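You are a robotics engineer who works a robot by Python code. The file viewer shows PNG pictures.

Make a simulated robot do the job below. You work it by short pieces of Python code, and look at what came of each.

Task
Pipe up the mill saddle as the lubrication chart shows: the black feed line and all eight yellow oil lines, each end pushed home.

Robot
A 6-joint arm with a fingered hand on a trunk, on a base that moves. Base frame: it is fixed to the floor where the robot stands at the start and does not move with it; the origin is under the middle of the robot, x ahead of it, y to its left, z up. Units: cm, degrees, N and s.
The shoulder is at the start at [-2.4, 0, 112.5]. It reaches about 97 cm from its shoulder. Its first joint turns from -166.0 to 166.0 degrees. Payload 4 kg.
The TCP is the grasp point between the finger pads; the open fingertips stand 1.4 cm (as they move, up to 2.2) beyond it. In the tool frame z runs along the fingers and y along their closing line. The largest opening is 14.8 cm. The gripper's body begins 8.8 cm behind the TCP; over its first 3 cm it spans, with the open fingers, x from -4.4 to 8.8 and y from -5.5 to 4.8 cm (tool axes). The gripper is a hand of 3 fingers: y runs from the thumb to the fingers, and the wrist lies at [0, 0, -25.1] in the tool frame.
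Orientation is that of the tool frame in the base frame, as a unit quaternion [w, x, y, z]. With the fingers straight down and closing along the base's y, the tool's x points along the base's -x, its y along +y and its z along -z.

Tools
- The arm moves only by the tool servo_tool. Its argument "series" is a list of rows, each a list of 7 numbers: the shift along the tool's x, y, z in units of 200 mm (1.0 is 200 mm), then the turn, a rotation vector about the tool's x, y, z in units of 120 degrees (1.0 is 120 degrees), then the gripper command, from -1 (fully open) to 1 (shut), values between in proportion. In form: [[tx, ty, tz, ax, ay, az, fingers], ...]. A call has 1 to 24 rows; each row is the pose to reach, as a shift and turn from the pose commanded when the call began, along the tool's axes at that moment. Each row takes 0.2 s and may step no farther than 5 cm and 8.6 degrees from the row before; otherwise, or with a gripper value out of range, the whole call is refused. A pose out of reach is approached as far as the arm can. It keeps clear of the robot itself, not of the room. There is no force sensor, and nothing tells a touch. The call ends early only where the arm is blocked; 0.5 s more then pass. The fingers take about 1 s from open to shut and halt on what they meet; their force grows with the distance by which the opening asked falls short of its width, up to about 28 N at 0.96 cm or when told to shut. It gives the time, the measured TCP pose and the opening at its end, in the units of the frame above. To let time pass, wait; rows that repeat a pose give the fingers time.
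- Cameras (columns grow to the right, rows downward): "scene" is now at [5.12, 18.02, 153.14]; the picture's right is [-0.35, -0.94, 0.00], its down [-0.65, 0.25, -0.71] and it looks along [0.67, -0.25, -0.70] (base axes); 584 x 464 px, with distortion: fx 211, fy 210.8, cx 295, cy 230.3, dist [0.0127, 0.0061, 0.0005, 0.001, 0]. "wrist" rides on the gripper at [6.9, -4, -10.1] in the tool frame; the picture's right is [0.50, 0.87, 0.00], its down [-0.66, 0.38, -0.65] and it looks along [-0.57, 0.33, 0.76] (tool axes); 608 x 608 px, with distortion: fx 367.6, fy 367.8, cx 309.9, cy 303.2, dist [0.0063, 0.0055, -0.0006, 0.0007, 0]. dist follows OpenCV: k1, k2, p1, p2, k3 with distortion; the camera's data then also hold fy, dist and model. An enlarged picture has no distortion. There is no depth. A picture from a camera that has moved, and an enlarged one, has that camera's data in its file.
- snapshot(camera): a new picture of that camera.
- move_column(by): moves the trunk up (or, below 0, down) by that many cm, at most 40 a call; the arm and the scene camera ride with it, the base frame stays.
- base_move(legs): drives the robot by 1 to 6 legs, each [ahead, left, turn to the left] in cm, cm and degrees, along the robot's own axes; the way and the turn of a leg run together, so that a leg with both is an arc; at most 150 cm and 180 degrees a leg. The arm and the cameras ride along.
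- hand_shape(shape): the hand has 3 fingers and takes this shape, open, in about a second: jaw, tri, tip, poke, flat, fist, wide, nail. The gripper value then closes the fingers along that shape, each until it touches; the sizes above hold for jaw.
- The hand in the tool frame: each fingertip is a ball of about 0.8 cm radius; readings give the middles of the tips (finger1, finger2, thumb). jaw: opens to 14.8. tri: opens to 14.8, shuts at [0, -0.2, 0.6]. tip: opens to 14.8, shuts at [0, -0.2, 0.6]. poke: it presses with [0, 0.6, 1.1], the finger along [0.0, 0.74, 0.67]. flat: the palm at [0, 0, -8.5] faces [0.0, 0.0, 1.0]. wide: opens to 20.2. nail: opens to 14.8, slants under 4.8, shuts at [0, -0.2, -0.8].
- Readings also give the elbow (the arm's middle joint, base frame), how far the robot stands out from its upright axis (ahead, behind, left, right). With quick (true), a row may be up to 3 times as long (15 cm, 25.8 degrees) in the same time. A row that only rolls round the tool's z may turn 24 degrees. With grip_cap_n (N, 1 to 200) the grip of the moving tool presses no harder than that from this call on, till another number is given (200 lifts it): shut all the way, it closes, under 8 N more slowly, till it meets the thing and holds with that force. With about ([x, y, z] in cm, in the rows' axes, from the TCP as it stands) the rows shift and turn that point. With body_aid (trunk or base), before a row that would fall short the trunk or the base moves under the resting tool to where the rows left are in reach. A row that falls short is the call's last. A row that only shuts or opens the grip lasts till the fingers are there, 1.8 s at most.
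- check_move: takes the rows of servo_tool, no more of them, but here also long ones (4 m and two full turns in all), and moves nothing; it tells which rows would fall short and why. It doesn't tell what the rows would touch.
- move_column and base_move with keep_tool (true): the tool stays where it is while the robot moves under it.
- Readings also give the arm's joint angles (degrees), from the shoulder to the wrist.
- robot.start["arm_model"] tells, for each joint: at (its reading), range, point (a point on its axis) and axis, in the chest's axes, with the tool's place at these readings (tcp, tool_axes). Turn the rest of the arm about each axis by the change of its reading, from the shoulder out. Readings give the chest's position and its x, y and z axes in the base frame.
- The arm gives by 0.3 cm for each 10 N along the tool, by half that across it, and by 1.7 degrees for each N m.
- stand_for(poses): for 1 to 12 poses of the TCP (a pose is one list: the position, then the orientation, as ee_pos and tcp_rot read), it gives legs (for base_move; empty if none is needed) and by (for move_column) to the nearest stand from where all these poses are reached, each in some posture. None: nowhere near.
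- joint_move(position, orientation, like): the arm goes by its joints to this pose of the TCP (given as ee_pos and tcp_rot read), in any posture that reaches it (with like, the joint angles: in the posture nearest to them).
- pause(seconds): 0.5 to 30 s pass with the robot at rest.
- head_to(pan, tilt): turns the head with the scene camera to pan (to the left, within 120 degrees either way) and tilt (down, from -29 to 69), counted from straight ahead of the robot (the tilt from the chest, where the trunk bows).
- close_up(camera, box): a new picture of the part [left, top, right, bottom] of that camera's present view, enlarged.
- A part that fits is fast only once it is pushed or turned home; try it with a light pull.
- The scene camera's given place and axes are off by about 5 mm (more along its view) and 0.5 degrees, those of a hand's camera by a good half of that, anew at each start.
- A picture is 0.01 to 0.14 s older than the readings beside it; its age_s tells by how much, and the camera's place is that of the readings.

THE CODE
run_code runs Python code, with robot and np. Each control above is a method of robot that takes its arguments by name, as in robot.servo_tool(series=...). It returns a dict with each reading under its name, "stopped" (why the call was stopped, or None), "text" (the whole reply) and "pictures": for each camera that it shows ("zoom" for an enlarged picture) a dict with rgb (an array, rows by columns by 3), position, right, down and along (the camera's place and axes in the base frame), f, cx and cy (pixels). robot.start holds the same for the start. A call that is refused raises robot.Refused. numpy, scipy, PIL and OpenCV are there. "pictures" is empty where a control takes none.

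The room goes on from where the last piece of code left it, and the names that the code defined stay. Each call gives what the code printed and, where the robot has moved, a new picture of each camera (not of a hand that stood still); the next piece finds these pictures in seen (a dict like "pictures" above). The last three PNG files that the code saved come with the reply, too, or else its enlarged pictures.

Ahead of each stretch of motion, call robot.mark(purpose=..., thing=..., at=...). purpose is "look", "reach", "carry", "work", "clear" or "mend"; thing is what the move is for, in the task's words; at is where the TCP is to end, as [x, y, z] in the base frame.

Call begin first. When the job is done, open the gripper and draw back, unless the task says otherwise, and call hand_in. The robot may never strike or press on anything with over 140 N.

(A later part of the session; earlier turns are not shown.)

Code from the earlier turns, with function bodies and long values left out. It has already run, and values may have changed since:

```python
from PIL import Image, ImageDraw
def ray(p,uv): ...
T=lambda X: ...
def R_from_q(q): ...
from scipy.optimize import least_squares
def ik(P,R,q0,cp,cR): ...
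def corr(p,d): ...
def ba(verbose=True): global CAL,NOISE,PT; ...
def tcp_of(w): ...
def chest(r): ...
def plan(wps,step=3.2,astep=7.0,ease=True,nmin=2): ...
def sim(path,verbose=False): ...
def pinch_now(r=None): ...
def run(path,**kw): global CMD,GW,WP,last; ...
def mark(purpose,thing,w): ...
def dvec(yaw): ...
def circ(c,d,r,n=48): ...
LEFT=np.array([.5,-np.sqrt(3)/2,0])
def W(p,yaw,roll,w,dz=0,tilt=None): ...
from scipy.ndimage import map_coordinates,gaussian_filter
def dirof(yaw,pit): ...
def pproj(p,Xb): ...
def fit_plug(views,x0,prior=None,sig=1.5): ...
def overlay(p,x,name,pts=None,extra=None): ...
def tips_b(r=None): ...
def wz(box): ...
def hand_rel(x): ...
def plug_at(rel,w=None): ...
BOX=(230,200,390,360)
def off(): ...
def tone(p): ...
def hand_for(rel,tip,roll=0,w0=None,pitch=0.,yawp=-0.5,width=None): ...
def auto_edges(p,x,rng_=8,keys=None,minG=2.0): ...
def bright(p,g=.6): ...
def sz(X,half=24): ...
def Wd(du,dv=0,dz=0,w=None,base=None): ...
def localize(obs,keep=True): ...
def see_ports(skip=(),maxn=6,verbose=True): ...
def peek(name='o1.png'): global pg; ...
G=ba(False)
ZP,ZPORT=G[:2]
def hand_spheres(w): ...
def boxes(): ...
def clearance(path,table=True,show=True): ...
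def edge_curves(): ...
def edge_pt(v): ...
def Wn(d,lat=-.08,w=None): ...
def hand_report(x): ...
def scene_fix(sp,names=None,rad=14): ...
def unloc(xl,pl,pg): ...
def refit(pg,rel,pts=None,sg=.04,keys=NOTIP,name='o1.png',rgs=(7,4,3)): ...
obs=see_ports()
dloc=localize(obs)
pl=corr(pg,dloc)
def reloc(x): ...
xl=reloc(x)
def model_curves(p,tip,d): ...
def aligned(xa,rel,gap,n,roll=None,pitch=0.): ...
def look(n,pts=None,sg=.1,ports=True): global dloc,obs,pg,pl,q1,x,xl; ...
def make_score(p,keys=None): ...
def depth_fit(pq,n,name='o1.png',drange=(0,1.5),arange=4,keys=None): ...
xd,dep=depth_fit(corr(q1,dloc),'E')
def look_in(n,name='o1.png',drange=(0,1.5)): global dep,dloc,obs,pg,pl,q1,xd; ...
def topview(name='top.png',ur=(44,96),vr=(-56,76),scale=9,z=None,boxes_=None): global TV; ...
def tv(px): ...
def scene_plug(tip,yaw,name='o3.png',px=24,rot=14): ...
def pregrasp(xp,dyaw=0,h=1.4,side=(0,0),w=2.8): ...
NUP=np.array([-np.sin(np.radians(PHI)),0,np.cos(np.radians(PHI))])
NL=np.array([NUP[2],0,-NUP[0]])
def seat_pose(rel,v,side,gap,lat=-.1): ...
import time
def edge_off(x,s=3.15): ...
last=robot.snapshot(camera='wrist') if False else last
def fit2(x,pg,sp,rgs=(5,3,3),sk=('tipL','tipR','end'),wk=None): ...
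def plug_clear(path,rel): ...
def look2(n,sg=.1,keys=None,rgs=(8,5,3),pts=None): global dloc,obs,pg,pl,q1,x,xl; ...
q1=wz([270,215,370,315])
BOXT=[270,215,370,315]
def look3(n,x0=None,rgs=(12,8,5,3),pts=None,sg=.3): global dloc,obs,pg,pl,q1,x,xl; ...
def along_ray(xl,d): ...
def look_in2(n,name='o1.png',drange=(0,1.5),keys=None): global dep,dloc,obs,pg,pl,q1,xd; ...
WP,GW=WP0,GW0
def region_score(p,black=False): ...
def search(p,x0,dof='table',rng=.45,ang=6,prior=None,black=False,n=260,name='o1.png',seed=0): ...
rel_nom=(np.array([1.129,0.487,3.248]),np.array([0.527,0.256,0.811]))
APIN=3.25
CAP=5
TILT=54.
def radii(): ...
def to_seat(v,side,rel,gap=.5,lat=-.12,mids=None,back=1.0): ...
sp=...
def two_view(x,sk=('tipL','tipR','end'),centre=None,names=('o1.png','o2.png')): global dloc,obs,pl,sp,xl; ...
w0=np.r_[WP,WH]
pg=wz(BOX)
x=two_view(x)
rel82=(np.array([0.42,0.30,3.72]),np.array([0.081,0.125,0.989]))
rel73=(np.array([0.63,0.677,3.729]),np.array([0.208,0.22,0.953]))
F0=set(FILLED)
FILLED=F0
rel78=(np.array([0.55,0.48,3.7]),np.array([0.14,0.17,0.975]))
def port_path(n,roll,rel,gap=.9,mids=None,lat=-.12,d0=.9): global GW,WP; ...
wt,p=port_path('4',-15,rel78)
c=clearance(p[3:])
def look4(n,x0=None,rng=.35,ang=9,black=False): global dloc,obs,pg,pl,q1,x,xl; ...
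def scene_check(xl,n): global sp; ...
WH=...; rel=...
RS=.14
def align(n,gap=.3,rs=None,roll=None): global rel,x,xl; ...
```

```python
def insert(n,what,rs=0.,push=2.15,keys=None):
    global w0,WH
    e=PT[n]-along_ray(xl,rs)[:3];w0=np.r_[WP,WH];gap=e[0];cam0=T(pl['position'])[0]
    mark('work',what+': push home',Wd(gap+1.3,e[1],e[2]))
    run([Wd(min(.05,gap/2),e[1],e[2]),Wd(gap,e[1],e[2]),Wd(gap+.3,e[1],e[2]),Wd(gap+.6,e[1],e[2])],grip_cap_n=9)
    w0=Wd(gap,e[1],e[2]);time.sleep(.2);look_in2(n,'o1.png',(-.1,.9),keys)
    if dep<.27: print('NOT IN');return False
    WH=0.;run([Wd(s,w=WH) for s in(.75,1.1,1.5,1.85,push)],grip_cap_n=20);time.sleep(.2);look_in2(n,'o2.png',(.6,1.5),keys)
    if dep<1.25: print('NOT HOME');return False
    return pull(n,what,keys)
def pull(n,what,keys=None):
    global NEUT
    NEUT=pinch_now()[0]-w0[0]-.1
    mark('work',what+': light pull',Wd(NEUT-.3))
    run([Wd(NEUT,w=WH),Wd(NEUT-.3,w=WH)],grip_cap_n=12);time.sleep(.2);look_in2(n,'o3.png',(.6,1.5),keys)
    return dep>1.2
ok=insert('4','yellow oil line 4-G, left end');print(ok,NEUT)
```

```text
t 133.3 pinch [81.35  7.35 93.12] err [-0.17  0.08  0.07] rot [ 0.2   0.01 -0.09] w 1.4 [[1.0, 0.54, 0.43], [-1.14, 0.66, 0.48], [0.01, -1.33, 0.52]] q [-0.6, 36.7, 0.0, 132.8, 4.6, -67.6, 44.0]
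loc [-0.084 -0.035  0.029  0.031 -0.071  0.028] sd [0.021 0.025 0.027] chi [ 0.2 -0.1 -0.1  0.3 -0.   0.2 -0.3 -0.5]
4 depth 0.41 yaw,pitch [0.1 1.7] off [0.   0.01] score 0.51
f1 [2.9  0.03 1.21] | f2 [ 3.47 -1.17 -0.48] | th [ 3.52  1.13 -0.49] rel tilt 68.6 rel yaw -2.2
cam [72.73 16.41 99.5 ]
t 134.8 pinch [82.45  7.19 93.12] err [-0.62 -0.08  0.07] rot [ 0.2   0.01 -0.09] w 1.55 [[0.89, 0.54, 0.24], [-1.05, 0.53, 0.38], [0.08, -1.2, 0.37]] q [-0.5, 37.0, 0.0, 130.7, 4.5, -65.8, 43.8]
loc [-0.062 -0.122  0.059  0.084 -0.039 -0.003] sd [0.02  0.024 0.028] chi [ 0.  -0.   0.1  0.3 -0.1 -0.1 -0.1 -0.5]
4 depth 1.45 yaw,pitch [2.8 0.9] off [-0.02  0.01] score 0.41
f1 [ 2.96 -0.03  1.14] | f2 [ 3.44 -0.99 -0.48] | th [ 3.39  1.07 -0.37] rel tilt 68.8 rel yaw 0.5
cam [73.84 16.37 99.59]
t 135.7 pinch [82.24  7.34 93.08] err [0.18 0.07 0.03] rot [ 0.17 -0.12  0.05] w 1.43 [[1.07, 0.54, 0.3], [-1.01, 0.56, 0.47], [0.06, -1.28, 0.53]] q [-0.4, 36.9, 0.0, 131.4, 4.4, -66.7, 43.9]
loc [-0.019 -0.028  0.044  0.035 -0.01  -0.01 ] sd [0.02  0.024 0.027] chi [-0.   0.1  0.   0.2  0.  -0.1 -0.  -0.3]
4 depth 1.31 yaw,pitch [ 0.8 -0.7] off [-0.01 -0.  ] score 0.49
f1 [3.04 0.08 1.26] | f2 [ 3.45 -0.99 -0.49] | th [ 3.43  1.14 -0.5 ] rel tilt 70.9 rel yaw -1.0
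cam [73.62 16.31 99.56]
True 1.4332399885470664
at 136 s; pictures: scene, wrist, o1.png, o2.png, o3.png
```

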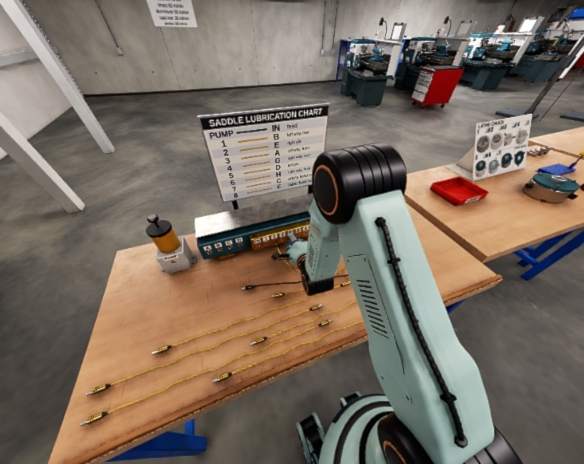

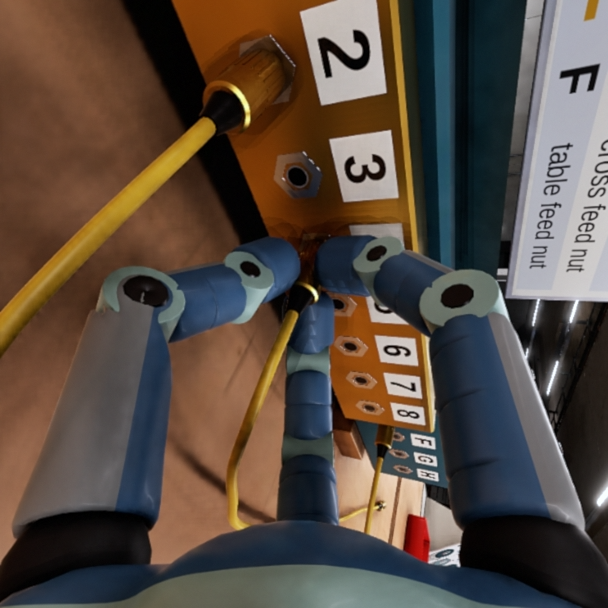

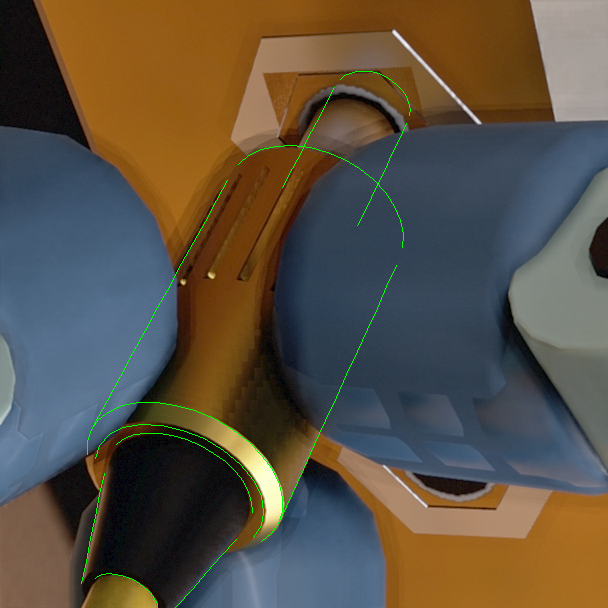

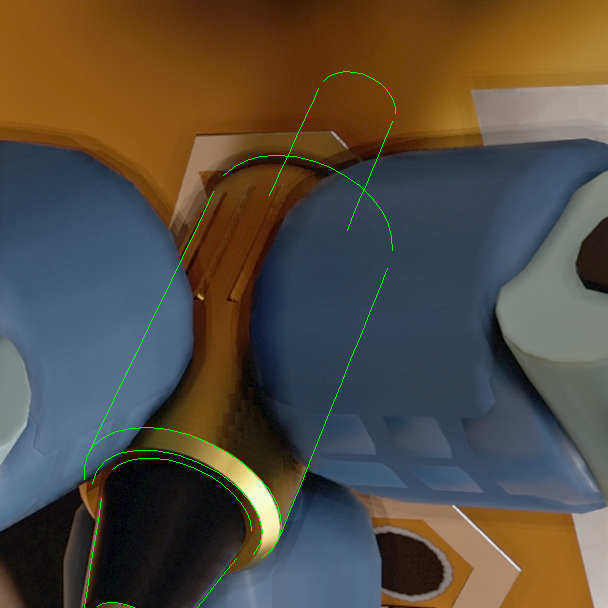

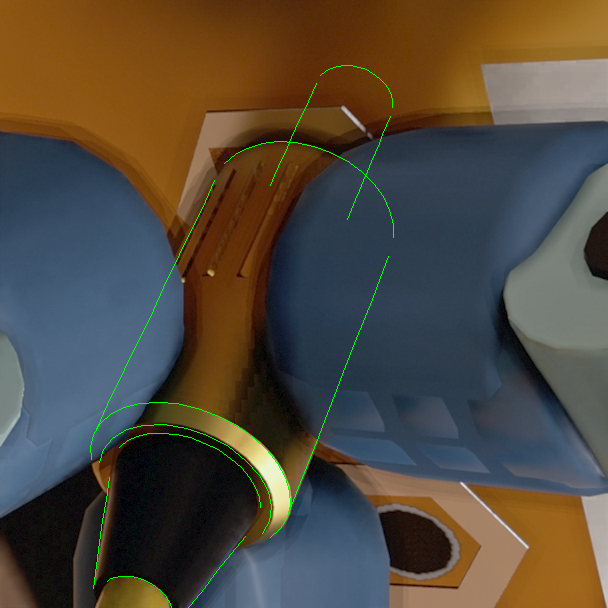

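```python
FILLED.add('4')
pw_=wz([345,470,425,550]);overlay(bright(pw_),None,'o1.png')
o,d=ray(pw_,(285,290));o,d=T(o),T(d);print((o+d*(ZP-o[2])/d[2]).round(1))
topview(ur=(56,100),vr=(-60,30),scale=10)
```

```text
[ 88.2 -44.2  88.6]
at 136 s; pictures: o1.png, top.png
```

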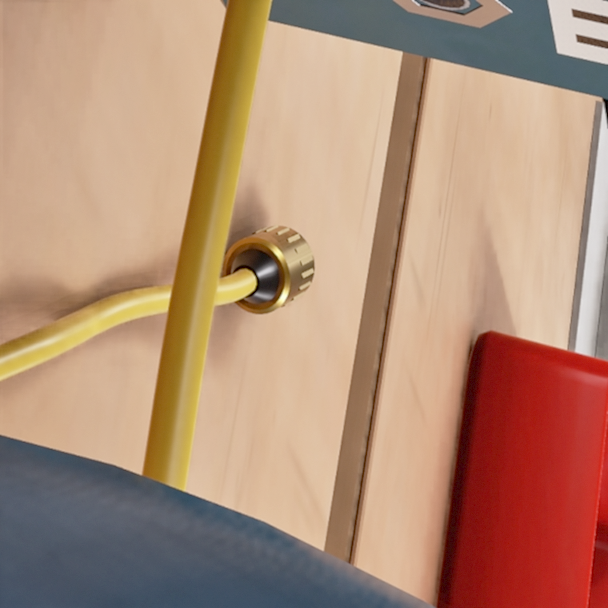

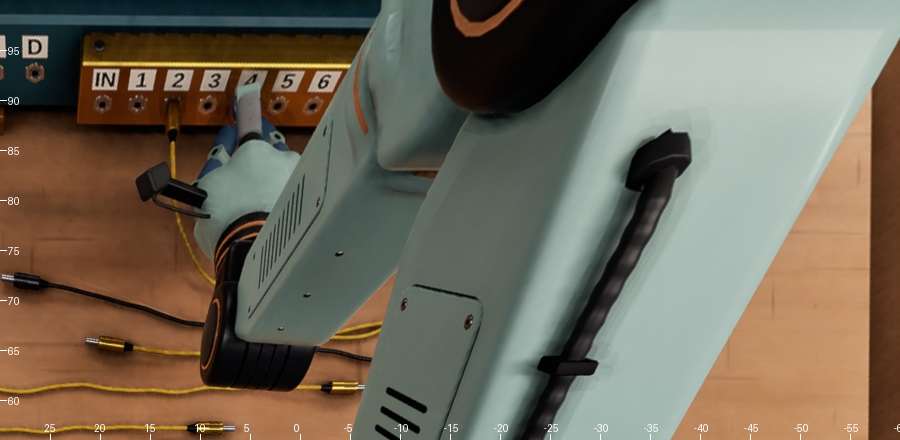

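```python
def f(y):
    d=dvec(y[2]);tip=np.r_[y[:2],ZP];q=pproj(pw_,np.array([tip-3.8*d,tip-1.35*d,tip-4.77*d]));return (q-[[259,272],[273,266],[251,277]]).ravel()
s=least_squares(f,[89,-47,-72]);print(s.x.round(1),s.fun.round(1))
xp=np.r_[s.x[:2],ZP,s.x[2],0];overlay(bright(pw_),xp,'o1.png')
def release_rows(up=2.0,back=1.7,wo=2.8):
    a=Wd(NEUT,w=1.6);b=Wd(NEUT-.1,0,.05,w=wo);c=Wd(NEUT-back,0,up,w=2.8);c[4]-=4;c[5]*=.8
    return np.array([a,b]),c
def plan_from(pre,wps,**kw):
    global WP,GW
    S=WP.copy(),GW;WP=pre[-1][:6].copy();GW=pre[-1][6]
    try: return np.vstack([pre,plan(wps,**kw)])
    finally: WP,GW=S
pre,c=release_rows()
wg=pregrasp(xp,dyaw=1,h=2.6)
p=plan_from(pre,[c,np.r_[78.5,-1,99.5,-10,58,-5,2.8],np.r_[80.5,-24,99,-45,54,0,2.8],np.r_[86.5,-41,94,-66,54,0,2.8],wg],step=3.8,astep=7.5)
print(sim(p));clearance(p[3:]);clearance([np.r_[wg[:2],ZP-.15,wg[3:]]],table=False);print(sim(np.vstack([p,np.r_[wg[:2],ZP-.15,wg[3:]]])))
```

```text
[ 88.8 -44.7 -71.2] [-2.6  0.9  8.4  0.6 -5.  -1.5]
{'n': 19, 'err': np.float64(0.0), 'maxstep': np.float64(14.0), 'j6': (-66, -21), 'j4': 136, 'end': array([ 28.,  59.,   0.,  61., 106., -31., -17.])}
clear {}
clear {}
{'n': 20, 'err': np.float64(0.0), 'maxstep': np.float64(14.0), 'j6': (-66, -21), 'j4': 136, 'end': array([ 28.,  62.,   0.,  60., 103., -31., -14.])}
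at 136 s; pictures: o1.png
```

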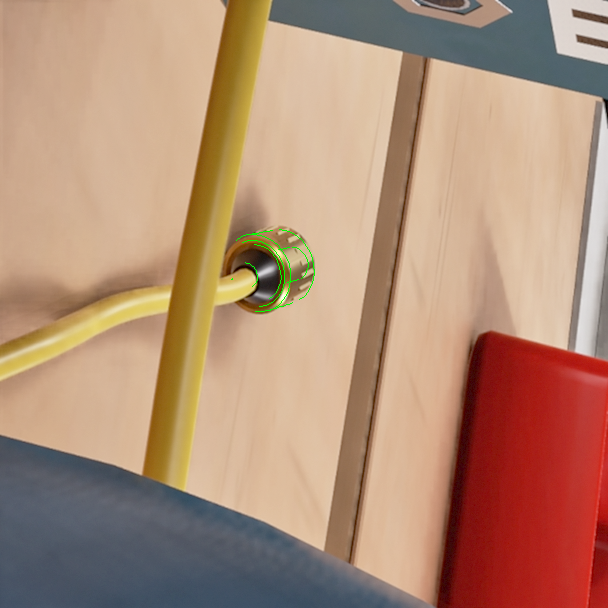

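```python
mark('clear','yellow oil line 4-G, left end',c);run(p[:4],grip_cap_n=5) if False else None
mark('reach','yellow oil line 4-G, right end',wg);run(p,grip_cap_n=5);time.sleep(.3)
pg=wz([190,160,430,400]);overlay(pg,xp,'o1.png')
```

```text
t 139.9 pinch [ 87.85 -41.48  91.04] err [ 0.11  0.12 -0.19] rot [ 0.09  0.07 -0.06] w 2.9 [[1.86, 1.1, 0.44], [-1.9, 1.1, 0.69], [0.06, -2.19, 0.59]] q [28.3, 59.1, 0.0, 60.8, 105.6, -31.6, -17.2]
at 140 s; pictures: scene, wrist, o1.png
```

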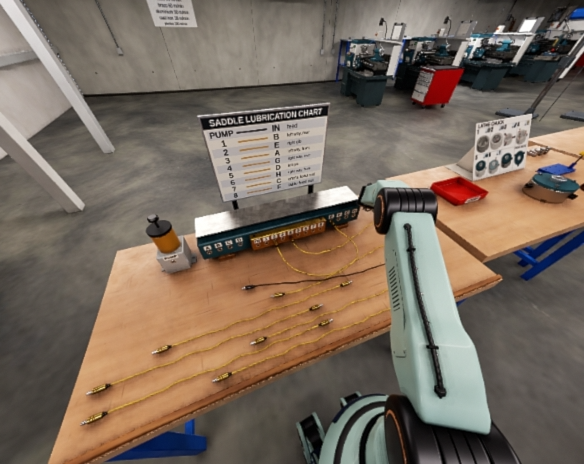

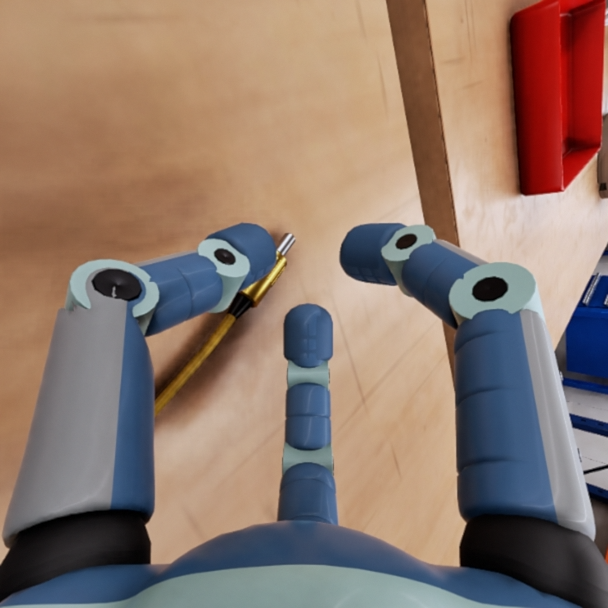

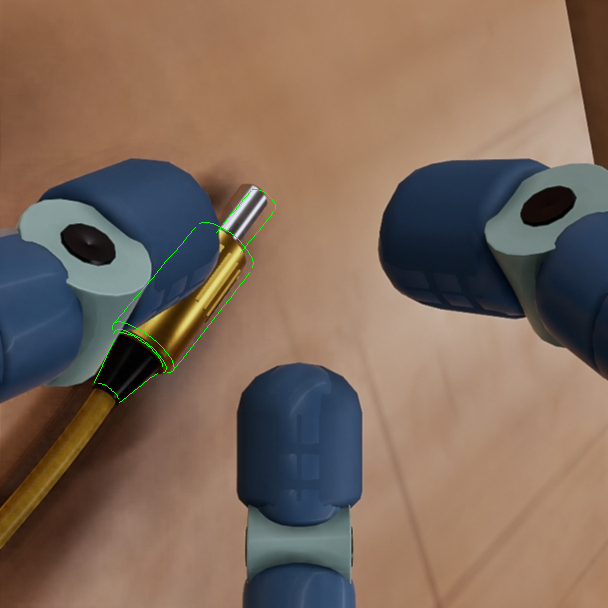

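```python
BOXG=(205,195,365,355)
pg=wz(BOXG);xp=search(pg,xp,rng=.4,ang=5)
xf,sd,_=fit_plug([(pg,auto_edges(pg,xp,3))],xp,lambda x:[x[4]/.02]);print('size-z',xf[2].round(2),off().round(2))
gp=xp[:3]-APIN*dvec(xp[3]);wq=np.r_[gp-[0,0,.15],xp[3]-1,TILT,0,1.]
clearance([wq],table=False)
S=WP.copy(),GW;WP=wq[:6].copy();GW=1.;WH=1.
ws,p=to_seat(-2.5,-1,rel_nom,mids=[np.r_[83,-34,95,-72,54,8,1],np.r_[79.5,-18,98.5,-82,53,24,1]]);WP,GW=S
print(ws.round(1),sim(p));c=clearance(p[2:]);plug_clear(p,rel_nom)
topview(ur=(56,100),vr=(-60,30),scale=10)
```

```text
plug [ 89.   -44.52  88.63 -68.64  -0.  ] score 1.06 1.04 res 0.6
size-z 88.62 [ 0.09  0.13 -0.19]
clear {}
[ 83.7  -2.2  98.3 -93.7  52.1  41.    1. ] {'n': 22, 'err': np.float64(0.0), 'maxstep': np.float64(7.1), 'j6': (-61, -30), 'j4': 111, 'end': array([-10.,  37.,   0., 101.,  96., -61.,  68.])}
clear {'saddle': (1.16, 'th', 19), 'manifold': (0.76, 'th', 19)}
plug clear (np.float64(0.51), 'manifold', 21)
at 140 s; pictures: o1.png, top.png
```

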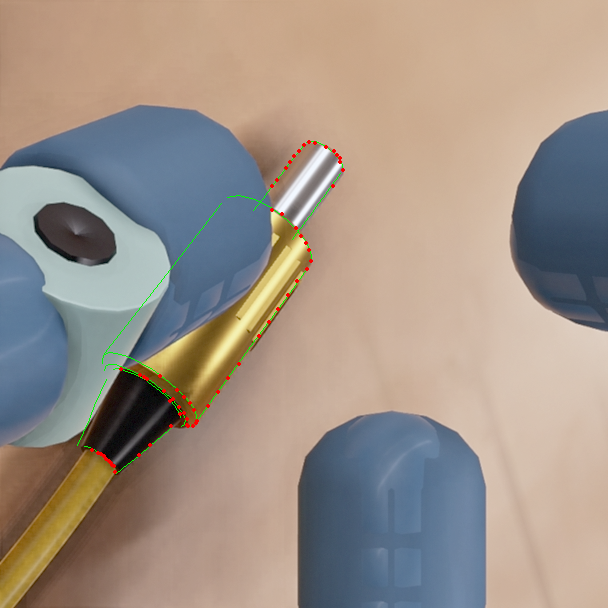

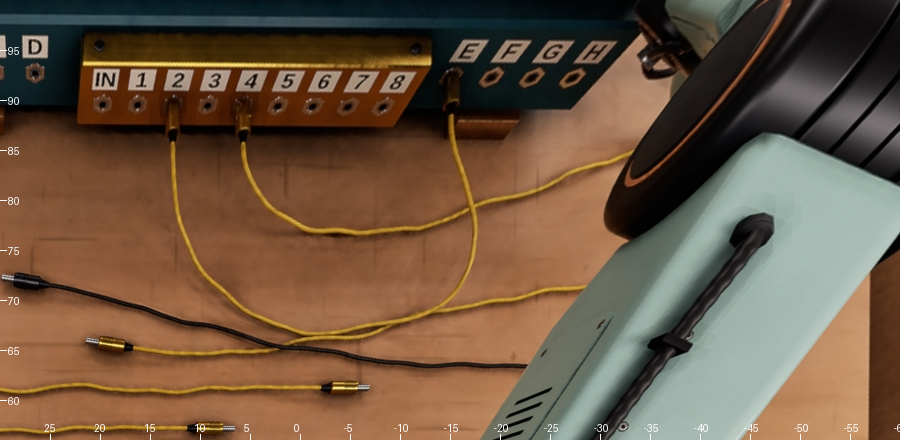

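```python
def box_curves(k):
    lo,hi=[np.array(a,float) for a in boxes()[k]];cs=[]
    for ax in range(3):
        o=[i for i in range(3) if i!=ax]
        for a in(lo,hi):
            for b in(lo,hi):
                P=np.zeros((20,3));P[:,ax]=np.linspace(lo[ax],hi[ax],20);P[:,o[0]]=a[o[0]];P[:,o[1]]=b[o[1]];P[:,0]+=G[2]*(P[:,1]-7.6);cs.append(P)
    return cs
sp=scene_fix(sz(np.array([88,-19,98.]),20));overlay(bright(sp,.6),None,'o1.png');overlay(bright(sp,.6),None,'o2.png',extra=box_curves('saddle')+box_curves('slab'))
sp2=scene_fix(sz(np.array([88,36,98.]),20));overlay(bright(sp2,.6),None,'o3.png',extra=box_curves('saddle')+box_curves('slab'))
```

```text
scene fix [[0.2, 0.8], [-0.2, 0.9], [-0.4, 1.0]]
scene fix [[1.0, 0.3], [0.8, 0.4], [0.6, 0.1]]
at 140 s; pictures: o1.png, o2.png, o3.png
```

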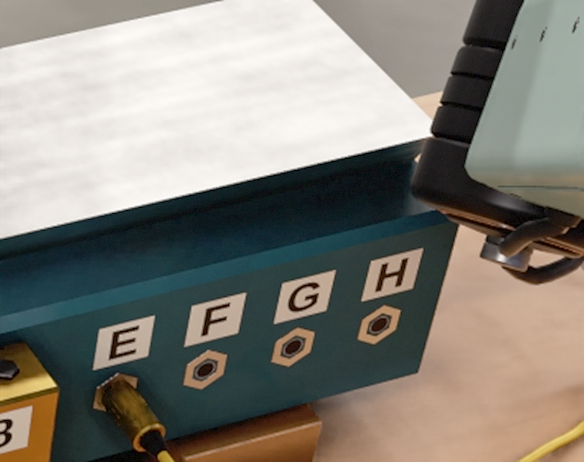

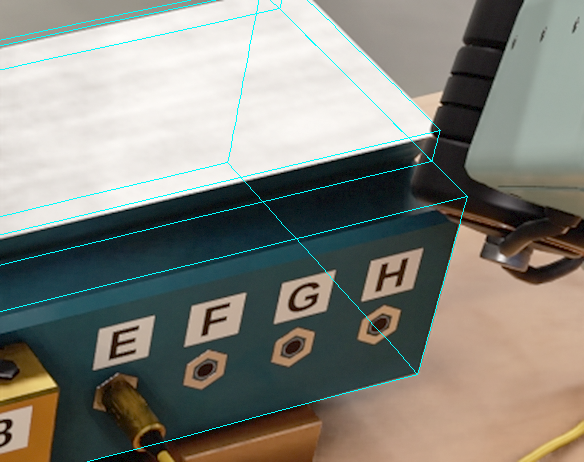

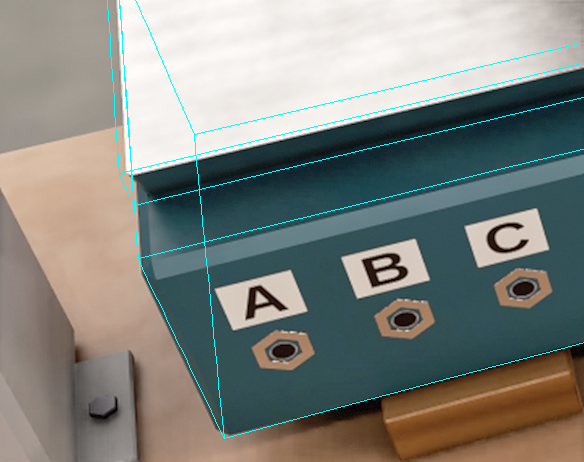

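```python
def plane_hit(p,uv,ax,val):
    o,d=ray(p,uv);o,d=T(o),T(d);return o+d*(val-o[ax])/d[ax]
uR=PT['H'][0]+.08
for uv in((418,373),(455,222),(300,268)): print('face',plane_hit(sp,uv,0,uR).round(2))
for uv in((430,138),(315,2)): print('slab R',[plane_hit(sp,uv,2,z).round(2) for z in(100,100.5)])
for uv in((132,175),(117,2)): print('slab L',[plane_hit(sp2,uv,2,z).round(2) for z in(100,100.5)])
for uv in((225,437),(157,279),(157,262),(137,265)): print('faceL',plane_hit(sp2,uv,0,PT['A'][0]+.08).round(2))
EDGES={}
def set_edge(name):
    global EDGE,NUP,NL
    EDGE=EDGES[name];NUP,NL=EDGE['up'],EDGE['lat']
r_=np.radians(41)
EDGES['man']=dict(p=edge_pt(0),d=dvec(90-np.degrees(G[2])),up=NUP.copy(),lat=NL.copy())
EDGES['right']=dict(p=np.array([92,-25.15,100.45]),d=dvec(-np.degrees(G[2])),up=np.array([0,-np.sin(r_),np.cos(r_)]),lat=np.array([0,np.cos(r_),np.sin(r_)]))
def edge_off(x,s=3.15):
    m=x[:3]-s*dirof(x[3],x[4]);d=m-EDGE['p'];d=d-(d@EDGE['d'])*EDGE['d'];return round(float(d@NUP-.6),2),round(float(d@NL),2)
def edge_curves(): return [EDGE['p']+np.outer(np.linspace(-7.3,22.5,40) if abs(EDGE['d'][1])>.5 else np.linspace(-2.5,8,20),EDGE['d'])]
def seat_pose2(rel,s,hd,roll,gap,lat):
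    ax=EDGE['p']+s*EDGE['d']+NUP*(.6+gap)+NL*lat
    def f(y):
        x=plug_at(rel,[y[0],y[1],y[2],y[3],y[4],roll]);return np.r_[x[:3]-3.15*dirof(x[3],x[4])-ax,(x[3]-hd)/10,x[4]/10]
    y=least_squares(f,np.r_[ax,hd,TILT]).x;return np.r_[y,roll,WH]
set_edge('right')
ws=seat_pose2(rel_nom,-.3,-.5,41,1.1,-.12);print(ws.round(1))
S=WP.copy(),GW;WP=wq[:6].copy();GW=1.
m1=wq.copy();m1[:3]+=[-.3,.6,2.6];m1[3]+=3;m1[5]=2
p=plan([m1,np.r_[87.5,-37,96.5,-45,54,14,1],np.r_[89.5,-30,101.7,-13,53,34,1],ws],step=2.4,astep=6.5);p[:,6]=WH;WP,GW=S
print(sim(p,True));c=clearance(p[2:]);plug_clear(p,rel_nom)
```

```text
face [ 87.08 -25.24  90.48]
face [ 87.08 -25.    97.93]
face [ 87.08 -18.51  97.62]
slab R [array([ 89.57, -25.04, 100.  ]), array([ 89.02, -24.56, 100.5 ])]
slab R [array([ 98.96, -25.87, 100.  ]), array([ 98.31, -25.37, 100.5 ])]
slab L [array([ 90.27,  40.17, 100.  ]), array([ 89.71,  40.04, 100.5 ])]
slab L [array([ 98.58,  40.25, 100.  ]), array([ 97.94,  40.12, 100.5 ])]
faceL [87.64 40.36 90.53]
faceL [87.64 40.17 98.08]
faceL [87.64 39.97 98.76]
faceL [87.64 40.51 98.84]
[ 91.4 -26.3 101.6  -3.7  52.1  41.    1. ]
[[ 29.  60.   0.  62. 101. -30. -13.   5.]
 [ 29.  56.   0.  67.  97. -26.  -9.   5.]
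 [ 31.  52.   0.  74.  85. -19.   1.  12.]
 [ 32.  48.   0.  79.  65. -13.  19.  20.]
 [ 34.  46.   0.  82.  28. -10.  54.  37.]
 [ 36.  44.   0.  85. -17. -11.  97.  46.]
 [ 38.  43.   0.  86. -46. -15. 124.  29.]
 [ 40.  42.   0.  85. -64. -21. 140.  17.]
 [ 41.  42.   0.  84. -75. -27. 150.  11.]
 [ 43.  43.   0.  81. -83. -34. 157.   8.]
 [ 44.  44.   0.  78. -89. -40. 162.   7.]
 [ 44.  47.   0.  74. -93. -47. 167.   7.]
 [ 44.  49.   0.  70. -97. -53. 171.   6.]
 [ 44.  52.   0.  66. -97. -58. 172.   5.]
 [ 43.  52.   0.  65. -97. -59. 172.   1.]]
{'n': 15, 'err': np.float64(0.67), 'maxstep': np.float64(45.7), 'j6': (-59, -10), 'j4': 86, 'end': array([ 43.,  52.,   0.,  65., -97., -59., 172.])}
clear {'slab': (1.12, 'th', 12)}
plug clear (np.float64(1.01), 'slab', 14)
at 140 s; pictures: none, as the robot has not moved
```

```python
def boxes():
    uM,uS=PT['4'][0]+.05,(PT['D'][0]+PT['E'][0])/2+.05;z=ZPORT
    return {'manifold':([uM,-7.5,z-2.3],[uS,22.7,z+3.75]),'saddle':([uS,-25.2,z-3.3],[102,40.4,98.4]),'slab':([uS+2.3,-25.2,98.4],[100.5,40.4,100.3]),
        'pump':([PT['P'][0]-.3,45.7,80],[96,53.5,z+3.1]),'reservoir':([89.0,46.2,90],[96,53,111]),'footR':([85.9,-20.8,80],[100,-13.9,z-3.3]),'footL':([86.0,29,80],[100,36,z-3.3]),'chart':([101,-15,100],[108,35,140])}
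# chamfer lines of the saddle from the head picture
def line_edges(p,A,Bp,n=25,rg=9):
    img=gaussian_filter(tone(p),(1,1,0));out=[]
    for X in np.linspace(A,Bp,n):
        q=pproj(p,X)[0];t=pproj(p,X+(Bp-A)*.01)[0]-q;t/=np.linalg.norm(t);nn=np.array([-t[1],t[0]]);nn*=np.sign(nn[1])
        s=np.arange(-rg*3,rg*3+.1,.5);P=q+s[:,None]*nn;out.append(np.stack([map_coordinates(img[...,c],[P[:,1],P[:,0]],order=1) for c in range(3)],1))
    pr=np.mean(out,0);g=np.linalg.norm(np.gradient(pr,.5,axis=0),axis=1);X=(A+Bp)/2;q=pproj(p,X)[0]
    return [(round(plane_hit(p,q+s[i]*nn,0,X[0])[2],2),round(g[i],1)) for i in range(2,len(s)-2) if g[i]>.6 and g[i]>=g[i-1] and g[i]>g[i+1]]
fu=lambda v:PT['E'][0]+.08+G[2]*(v-PT['E'][1])
print(line_edges(sp,np.array([fu(-10),-10,98.3]),np.array([fu(-23),-23,98.3])))
print(line_edges(sp2,np.array([fu(39),39,98.3]),np.array([fu(29),29,98.3])))
EDGES['sad']=dict(p=np.array([fu(0),0,98.38]),d=EDGES['man']['d'],up=EDGES['man']['up'],lat=EDGES['man']['lat'])
set_edge('sad')
for roll in(41,45,49):
    w=seat_pose2(rel_nom,-21,-90.5,roll,-.65,-.1);print(roll,w.round(1));clearance([w])
set_edge('man');clearance([seat_pose2(rel_nom,0,-90.5,41,-.65,-.1)])
```

```text
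[(np.float64(99.35), np.float64(0.9)), (np.float64(98.84), np.float64(12.0)), (np.float64(98.05), np.float64(5.1)), (np.float64(97.09), np.float64(38.3))]
[(np.float64(99.38), np.float64(0.7)), (np.float64(99.01), np.float64(0.9)), (np.float64(98.84), np.float64(29.6)), (np.float64(98.67), np.float64(0.7)), (np.float64(98.06), np.float64(24.0))]
41 [ 87.1 -20.7  98.2 -93.7  52.1  41.    1. ]
clear {'saddle': (-0.19, 'th', 0), 'slab': (-0.44, 'th', 0)}
45 [ 87.1 -20.7  98.2 -93.9  51.8  45.    1. ]
clear {'saddle': (-0.13, 'th', 0), 'slab': (-0.31, 'th', 0)}
49 [ 87.2 -20.7  98.2 -94.2  51.5  49.    1. ]
clear {'saddle': (-0.08, 'th', 0), 'slab': (-0.17, 'th', 0)}
clear {'manifold': (-0.09, 'th', 0), 'saddle': (0.44, 'th', 0)}
at 140 s; pictures: none, as the robot has not moved
```

```python
set_edge('man')
ws=seat_pose2(rel_nom,-3.3,89.5,-41,.6,-.15);print(ws.round(1))
S=WP.copy(),GW;WP=wq[:6].copy();GW=1.
m1=wq.copy();m1[:3]+=[-.8,.8,2.4];m1[3]+=4
p=plan([m1,np.r_[83,-33,93,-35,58,-3,1],np.r_[79.5,-24,96,8,60,-12,1],np.r_[79,-13,99,52,58,-27,1],np.r_[81.5,-5.5,99.7,80,56.5,-37,1],ws],step=2.6,astep=7);p[:,6]=WH;WP,GW=S
print(sim(p,True));c=clearance(p[2:]);plug_clear(p,rel_nom)
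```

```text
[ 83.6  -3.6  98.3  86.3  56.3 -41.    1. ]
[[  29.   60.    0.   63.  101.  -30.  -13.    5.]
 [  29.   55.    0.   70.   92.  -25.   -7.    8.]
 [  30.   50.    0.   80.   72.  -21.    9.   21.]
 [  31.   47.    0.   87.   47.  -20.   29.   25.]
 [  32.   44.    0.   94.   25.  -22.   46.   22.]
 [  33.   42.    0.   99.    7.  -25.   57.   18.]
 [  35.   41.    0.  103.   -8.  -28.   66.   15.]
 [  37.   39.    0.  105.  -20.  -32.   71.   12.]
 [  38.   38.    0.  108.  -31.  -35.   74.   11.]
 [  40.   37.    0.  109.  -40.  -39.   76.    9.]
 [  42.   37.    0.  110.  -49.  -42.   78.    9.]
 [  43.   37.    0.  110.  -56.  -45.   78.    8.]
 [  44.   36.    0.  109.  -63.  -48.   78.    7.]
 [  44.   36.    0.  109.  -70.  -51.   78.    6.]
 [  45.   36.    0.  108.  -76.  -53.   77.    6.]
 [  45.   36.    0.  107.  -81.  -56.   76.    5.]
 [  44.   36.    0.  106.  -85.  -58.   75.    5.]
 [  44.   36.    0.  105.  -89.  -61.   73.    4.]
 [  43.   36.    0.  103.  -93.  -63.   70.    4.]
 [  42.   37.    0.  102.  -97.  -66.   68.    4.]
 [  41.   38.    0.   99. -100.  -69.   66.    3.]
 [  40.   39.    0.   96. -103.  -72.   65.    3.]
 [  38.   40.    0.   93. -106.  -74.   63.    4.]
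 [  36.   42.    0.   89. -108.  -77.   61.    4.]
 [  34.   46.    0.   84. -109.  -79.   59.    5.]
 [  33.   47.    0.   83. -109.  -79.   58.    2.]]
{'n': 26, 'err': np.float64(0.0), 'maxstep': np.float64(24.6), 'j6': (-79, -20), 'j4': 110, 'end': array([  33.,   47.,    0.,   83., -109.,  -79.,   58.])}
clear {'manifold': (0.82, 'f2', 23)}
plug clear (np.float64(0.61), 'manifold', 25)
at 140 s; pictures: none, as the robot has not moved
```

```python
def carry_path():
    a=np.r_[WP,WH];m1=a.copy();m1[:3]+=[-1.,1.,2.2];m1[3]+=3;m1[4]+=3
    p=plan([m1,np.r_[83,-33.5,92.3,-45,66,-2,1],np.r_[79.5,-24.5,95.5,0,66,-11,1],np.r_[79,-13,99,50,60,-27,1],np.r_[81.5,-5.5,99.7,80,56.5,-37,1],ws],step=2.6,astep=7);p[:,6]=WH;return p
S=WP.copy(),GW;WP=wq[:6].copy();GW=1.;p=carry_path();WP,GW=S
s_=sim(np.vstack([wq,p]));print(s_);c=clearance(p[2:]);plug_clear(p,rel_nom)
def pick(xp,what,dyaw=-1):
    """down from the hover and pinch"""
    global WH
    WH=1.0;o=off();gp=xp[:3]-APIN*dvec(xp[3])+[0,0,-.15]-o;yaw=xp[3]+dyaw;h=WP[2]-gp[2]
    mark('reach',what,W(gp,yaw,0,WH))
    path=([W(gp,yaw,0,2.8,.72*h)] if h>2 else [])+[W(gp,yaw,0,2.7,min(.6*h,.95)),W(gp,yaw,0,2.35,.25),W(gp,yaw,0,2.0,.05),W(gp,yaw,0,WH,0),W(gp,yaw,0,WH,0)]
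    run(path,grip_cap_n=CAP);print('radii',radii());return min(radii()[1:])>1.22 and radii()[1:].sum()>2.6
def at_edge(rel0,rng=.25,ang=5,black=False):
    global pg,x,rel
    pg=wz(BOX);x=search(pg,along0(plug_at(rel0)),'free',rng=rng,ang=ang,name=None,black=black);x=two_view(x);rel=hand_rel(x);print('edge gap,lat',edge_off(xl),edge_off(xl,1.4),rel)
def along0(x): return x
if s_['maxstep']<20 and pick(xp,'yellow oil line 4-G, right end'):
    p=carry_path();mark('carry','yellow oil line 4-G, right end',ws);run(p);time.sleep(.5);print(radii());at_edge(rel_nom)
```

```text
{'n': 27, 'err': np.float64(0.0), 'maxstep': np.float64(23.6), 'j6': (-79, -29), 'j4': 114, 'end': array([  33.,   47.,    0.,   83., -109.,  -79.,   58.])}
clear {'saddle': (1.42, 'cam', 1), 'slab': (1.27, 'cam', 0), 'manifold': (0.82, 'f2', 23)}
plug clear (np.float64(0.61), 'manifold', 25)
at 140 s; pictures: none, as the robot has not moved
```

```python
def retime(p,maxj=11.):
    """add rows where a joint would step too far"""
    P=np.vstack([np.r_[WP,GW],p]);q=np.array(last['joint angles']);out=[];q,_=ik(*tcp_of(P[0]),q,*chest(last))
    for a,b in zip(P,P[1:]):
        q2,_=ik(*tcp_of(b),q,*chest(last));k=int(np.ceil(np.abs(q2-q).max()/maxj-1e-6)) or 1
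        out+=[a+(b-a)*(i+1)/k for i in range(k)];q=q2
    return np.array(out)
S=WP.copy(),GW;WP=wq[:6].copy();GW=1.;p=carry_path();sim(np.vstack([wq,p[:10]]),True);WP,GW=S
```

```text
[[ 28.  62.   0.  60. 102. -31. -14.   4.]
 [ 28.  60.   0.  63.  98. -30. -10.   4.]
 [ 28.  55.   0.  73.  82. -29.   5.  16.]
 [ 28.  51.   0.  84.  58. -30.  25.  24.]
 [ 29.  48.   0.  93.  40. -34.  40.  19.]
 [ 30.  46.   0. 100.  25. -39.  49.  15.]
 [ 31.  44.   0. 105.  12. -41.  56.  13.]
 [ 33.  42.   0. 108.   1. -43.  60.  12.]
 [ 35.  41.   0. 111. -10. -45.  64.  11.]
 [ 37.  40.   0. 113. -21. -47.  66.  10.]
 [ 39.  39.   0. 113. -30. -49.  68.  10.]]
at 140 s; pictures: none, as the robot has not moved
```

```python
if pick(xp,'yellow oil line 4-G, right end'):
    p=retime(carry_path(),13);p[:,6]=WH;print(len(p));mark('carry','yellow oil line 4-G, right end',ws);run(p);time.sleep(.5);print(radii());at_edge(rel_nom)
```

```text
t 141.8 pinch [ 87.82 -41.61  88.7 ] err [0.09 0.02 0.03] rot [ 0.04 -0.04  0.  ] w 1.91 [[1.28, 0.72, 0.44], [-1.39, 0.82, 0.49], [-0.01, -1.43, 0.54]] q [28.4, 61.4, 0.0, 60.3, 102.2, -30.6, -13.7]
radii [1.47 1.61 1.43]
30
t 148.9 pinch [83.69 -3.41 98.3 ] err [ 0.06  0.16 -0.02] rot [0.01 0.   0.03] w 1.36 [[1.04, 0.62, 0.41], [-1.13, 0.78, 0.44], [0.08, -1.42, 0.7]] q [33.3, 47.2, 0.0, 82.3, -108.5, -79.3, 58.2]
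[1.21 1.37 1.42]
plug [83.82 -0.11 98.36 87.33  3.36] score 0.97 0.99 res 0.64
loc [ 0.     0.102  0.061  0.024  0.001 -0.099] sd [0.025 0.018 0.034] chi [ 0.5 -0.1  0.1  0.3 -0.   0.4 -0.4  0.5 -0.2 -0.8]
scene fix [[1.2, -0.2], [1.2, -0.1], [1.5, -0.3]]
ray shift 0.3 plug [84.1  -0.03 98.35 88.62  3.57] res 0.58
f1 [2.26 0.04 2.05] | f2 [ 3.33 -1.2   0.61] | th [3.18 1.32 0.41] rel tilt 52.1 rel yaw -0.7
edge gap,lat (0.08, 0.03) (0.15, 0.13) (array([0.831, 0.578, 3.445]), array([0.526, 0.318, 0.789]))
at 149 s; pictures: scene, wrist, o1.png, o2.png
```

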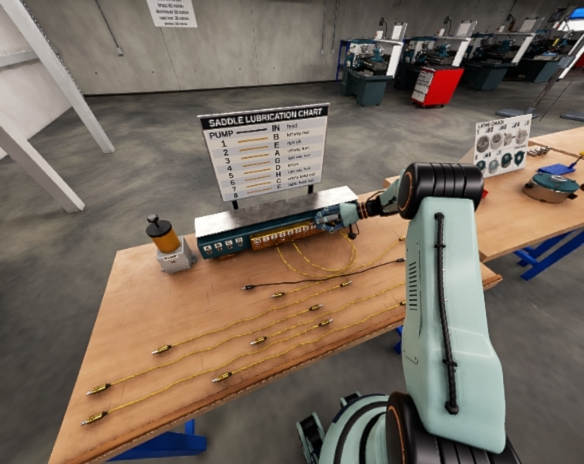

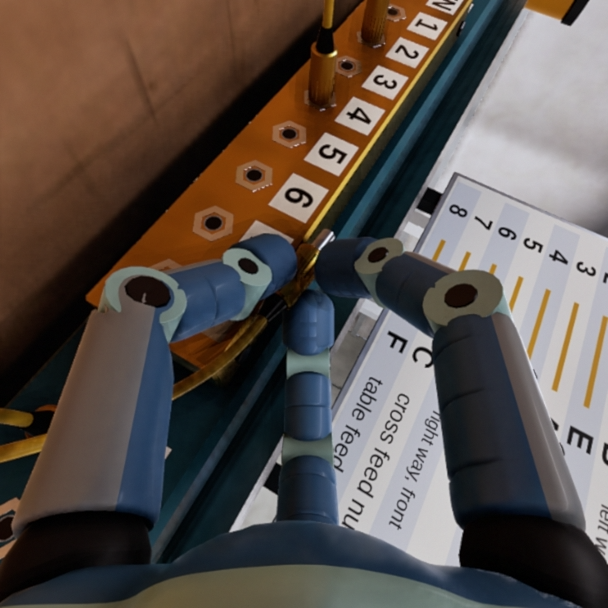

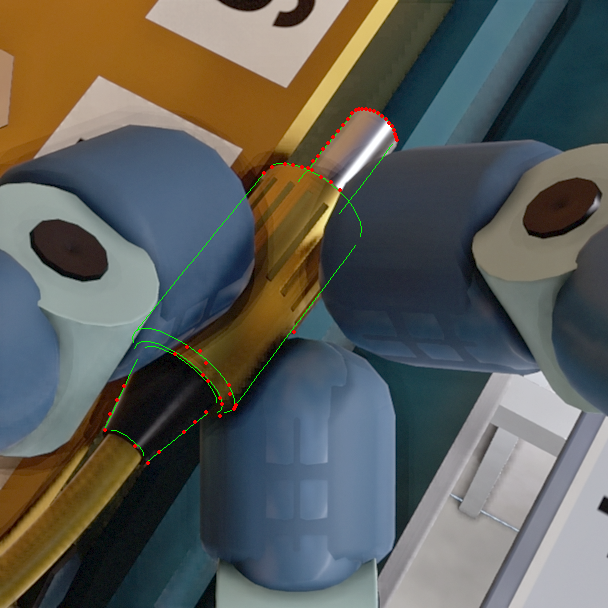

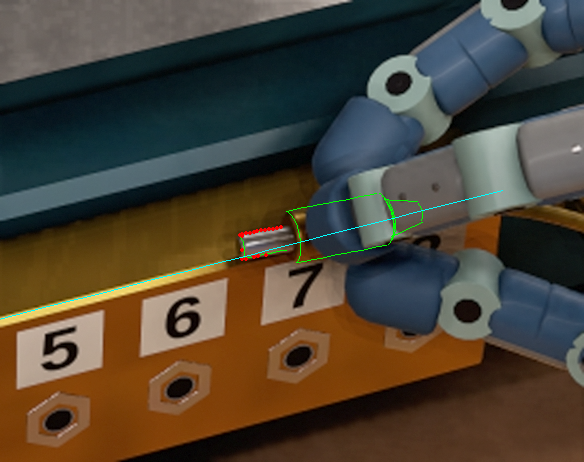

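```python
rel_nom=(np.array([0.85,0.59,3.48]),np.array([0.52,0.31,0.796]))
rel_seat=(np.array([1.381,1.049,3.131]),np.array([0.481,0.324,0.815]))
def settle(what,d=None,lat=None,black=False):
    global w0,D0,LAT,pg,x,rel
    g,l=edge_off(xl);R=T(R_from_q(last['tcp_rot']).T).T
    up=np.cross(dirof(x[3],x[4]),R@LEFT);tb=tips_b();sag=float(((tb[1]+tb[2])/2-x[:3])@up/np.linalg.norm(up))
    D0=d if d is not None else float(np.clip(g+.55+np.clip(sag,.15,.5),.7,1.5));LAT=lat if lat is not None else float(np.clip(-.06-l,-.3,.3))
    print('gap',g,'sag',round(sag,2),'press',round(D0,2),'lat',round(LAT,2));w0=np.r_[WP,WH]
    mark('work',what+': settle plug in the grip',Wn(D0,LAT))
    a=max(g,0)+.25;run([Wn(a/2,LAT),Wn(a,LAT)],grip_cap_n=5)
    run([Wn(a+(D0-a)*s,LAT) for s in(.42,.83,1)],grip_cap_n=1);print('radii',radii());time.sleep(.6)
    pg=wz(BOX);x=search(pg,plug_at(rel_seat),'free',rng=.3,ang=6,name=None,black=black);x=two_view(x);rel=hand_rel(x);print(edge_off(xl),edge_off(xl,1.4),rel)
settle('yellow oil line 4-G, right end')
```

```text
gap 0.08 sag 0.51 press 1.13 lat -0.09
t 149.6 pinch [83.77 -3.57 97.91] err [-0.01  0.   -0.1 ] rot [ 0.06  0.07 -0.11] w 1.49 [[1.04, 0.62, 0.41], [-1.17, 0.87, 0.49], [-0.06, -1.32, 0.5]] q [33.4, 47.6, 0.0, 82.1, -108.4, -79.1, 58.0]
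t 150.4 pinch [84.26 -3.59 97.44] err [-0.04 -0.01  0.03] rot [ 0.14 -0.04 -0.15] w 1.44 [[1.14, 0.72, 0.43], [-1.2, 0.68, 0.56], [0.03, -1.41, 0.54]] q [33.1, 48.7, 0.0, 80.8, -108.3, -79.1, 58.3]
radii [1.35 1.38 1.41]
plug [83.99 -0.07 97.96 90.16  0.29] score 1.08 1.06 res 0.67
loc [-0.001  0.02   0.046 -0.023 -0.009 -0.011] sd [0.024 0.02  0.035] chi [ 0.2 -0.1 -0.1  0.   0.1  0.1 -0.2  0.1]
scene fix [[1.3, 0.5], [1.4, 0.6], [1.7, 0.4]]
ray shift -0.05 plug [83.95 -0.14 97.98 90.01  0.48] res 0.54
f1 [ 2.23 -0.05  1.24] | f2 [ 3.39 -1.13 -0.48] | th [ 3.28  1.29 -0.45] rel tilt 53.5 rel yaw 2.7
(-0.02, -0.15) (0.0, -0.15) (array([1.514, 0.719, 2.993]), array([0.538, 0.257, 0.803]))
at 150 s; pictures: scene, wrist, o1.png, o2.png
```

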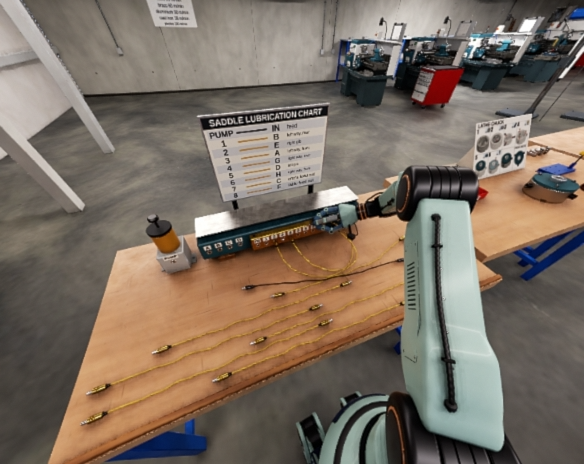

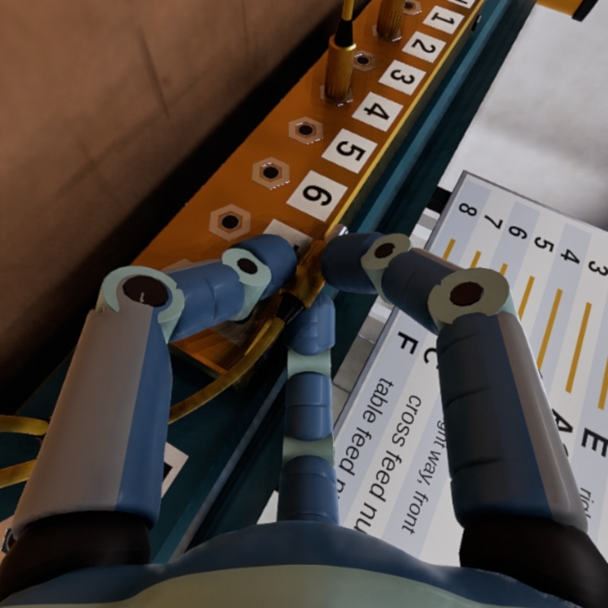

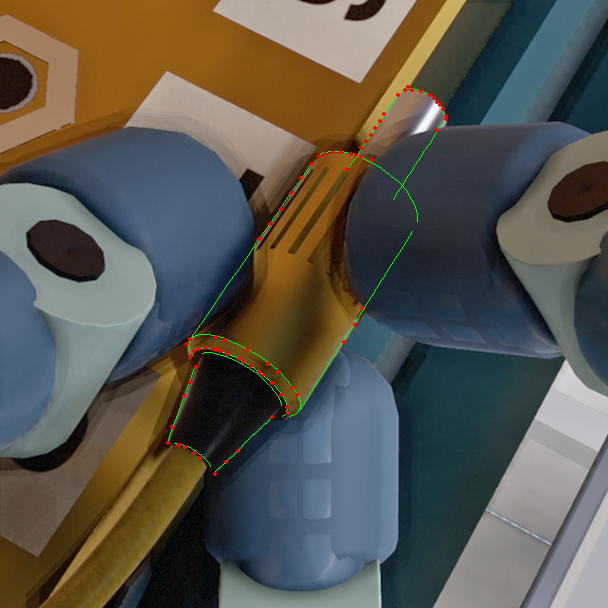

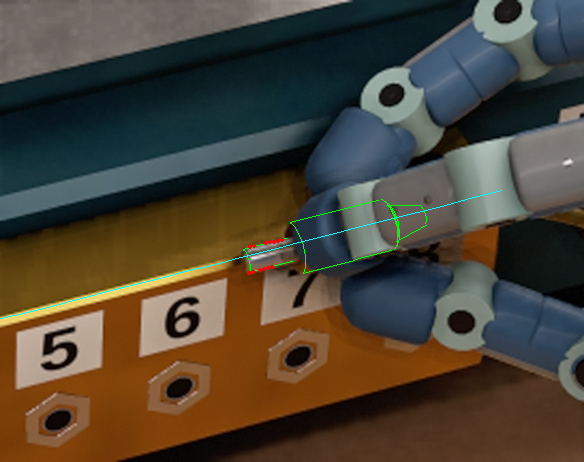

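```python
d_=np.array([0.24,0.19,0.95]);rel72=(np.array([0.8,0.55,3.55]),d_/np.linalg.norm(d_))
wt,p=port_path('G',-20,rel72,mids=[np.r_[80.3,-12.5,99.3,42,64,-28,.6],np.r_[80.6,-18.6,96.3,14,69,-22,.6]],lat=LAT,d0=D0);print(wt.round(1),sim(p));c=clearance(p[3:]);plug_clear(p[4:],rel72)
if all(v[0]>.2 for v in c.values()):
    WH=.6;rel=rel72;mark('carry','yellow oil line 4-G, right end, to port G',wt);run(p,grip_cap_n=9);time.sleep(.5);look4('G')
```

```text
[ 82.7 -19.3  93.    2.2  71.4 -20.    0.6] {'n': 17, 'err': np.float64(0.0), 'maxstep': np.float64(9.2), 'j6': (-79, -61), 'j4': 115, 'end': array([ 35.,  44.,   0., 115., -35., -62.,  52.])}
clear {'manifold': (0.5, 'f2', 0)}
plug clear (np.float64(0.66), 'saddle', 12)
t 154.5 pinch [ 82.73 -19.48  93.01] err [ 0.02 -0.2  -0.01] rot [ 0.02  0.18 -0.03] w 1.37 [[0.99, 0.66, 0.43], [-1.1, 0.69, 0.54], [-0.01, -1.33, 0.51]] q [35.5, 43.7, 0.0, 114.3, -35.5, -61.5, 52.3]
plug [ 86.01 -18.94  93.93   6.27   3.52] score 0.82 0.81 res 0.62
f1 [ 2.66 -0.03  1.21] | f2 [ 3.32 -1.07 -0.48] | th [ 3.27  1.23 -0.52] rel tilt 66.5 rel yaw 2.6
loc [-0.033 -0.109 -0.024  0.043  0.005 -0.022] sd [0.022 0.028 0.047] chi [-0.6  0.1  0.6 -0.3]
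['F', 'G'] tip to hole [ 0.97 -0.11 -0.11] yaw,pitch [6.3 3.5] rel [1.02 0.44 3.29]
scene fix [[0.9, 1.0], [0.4, 1.4]]
at 155 s; pictures: scene, wrist, o1.png, o2.png
```

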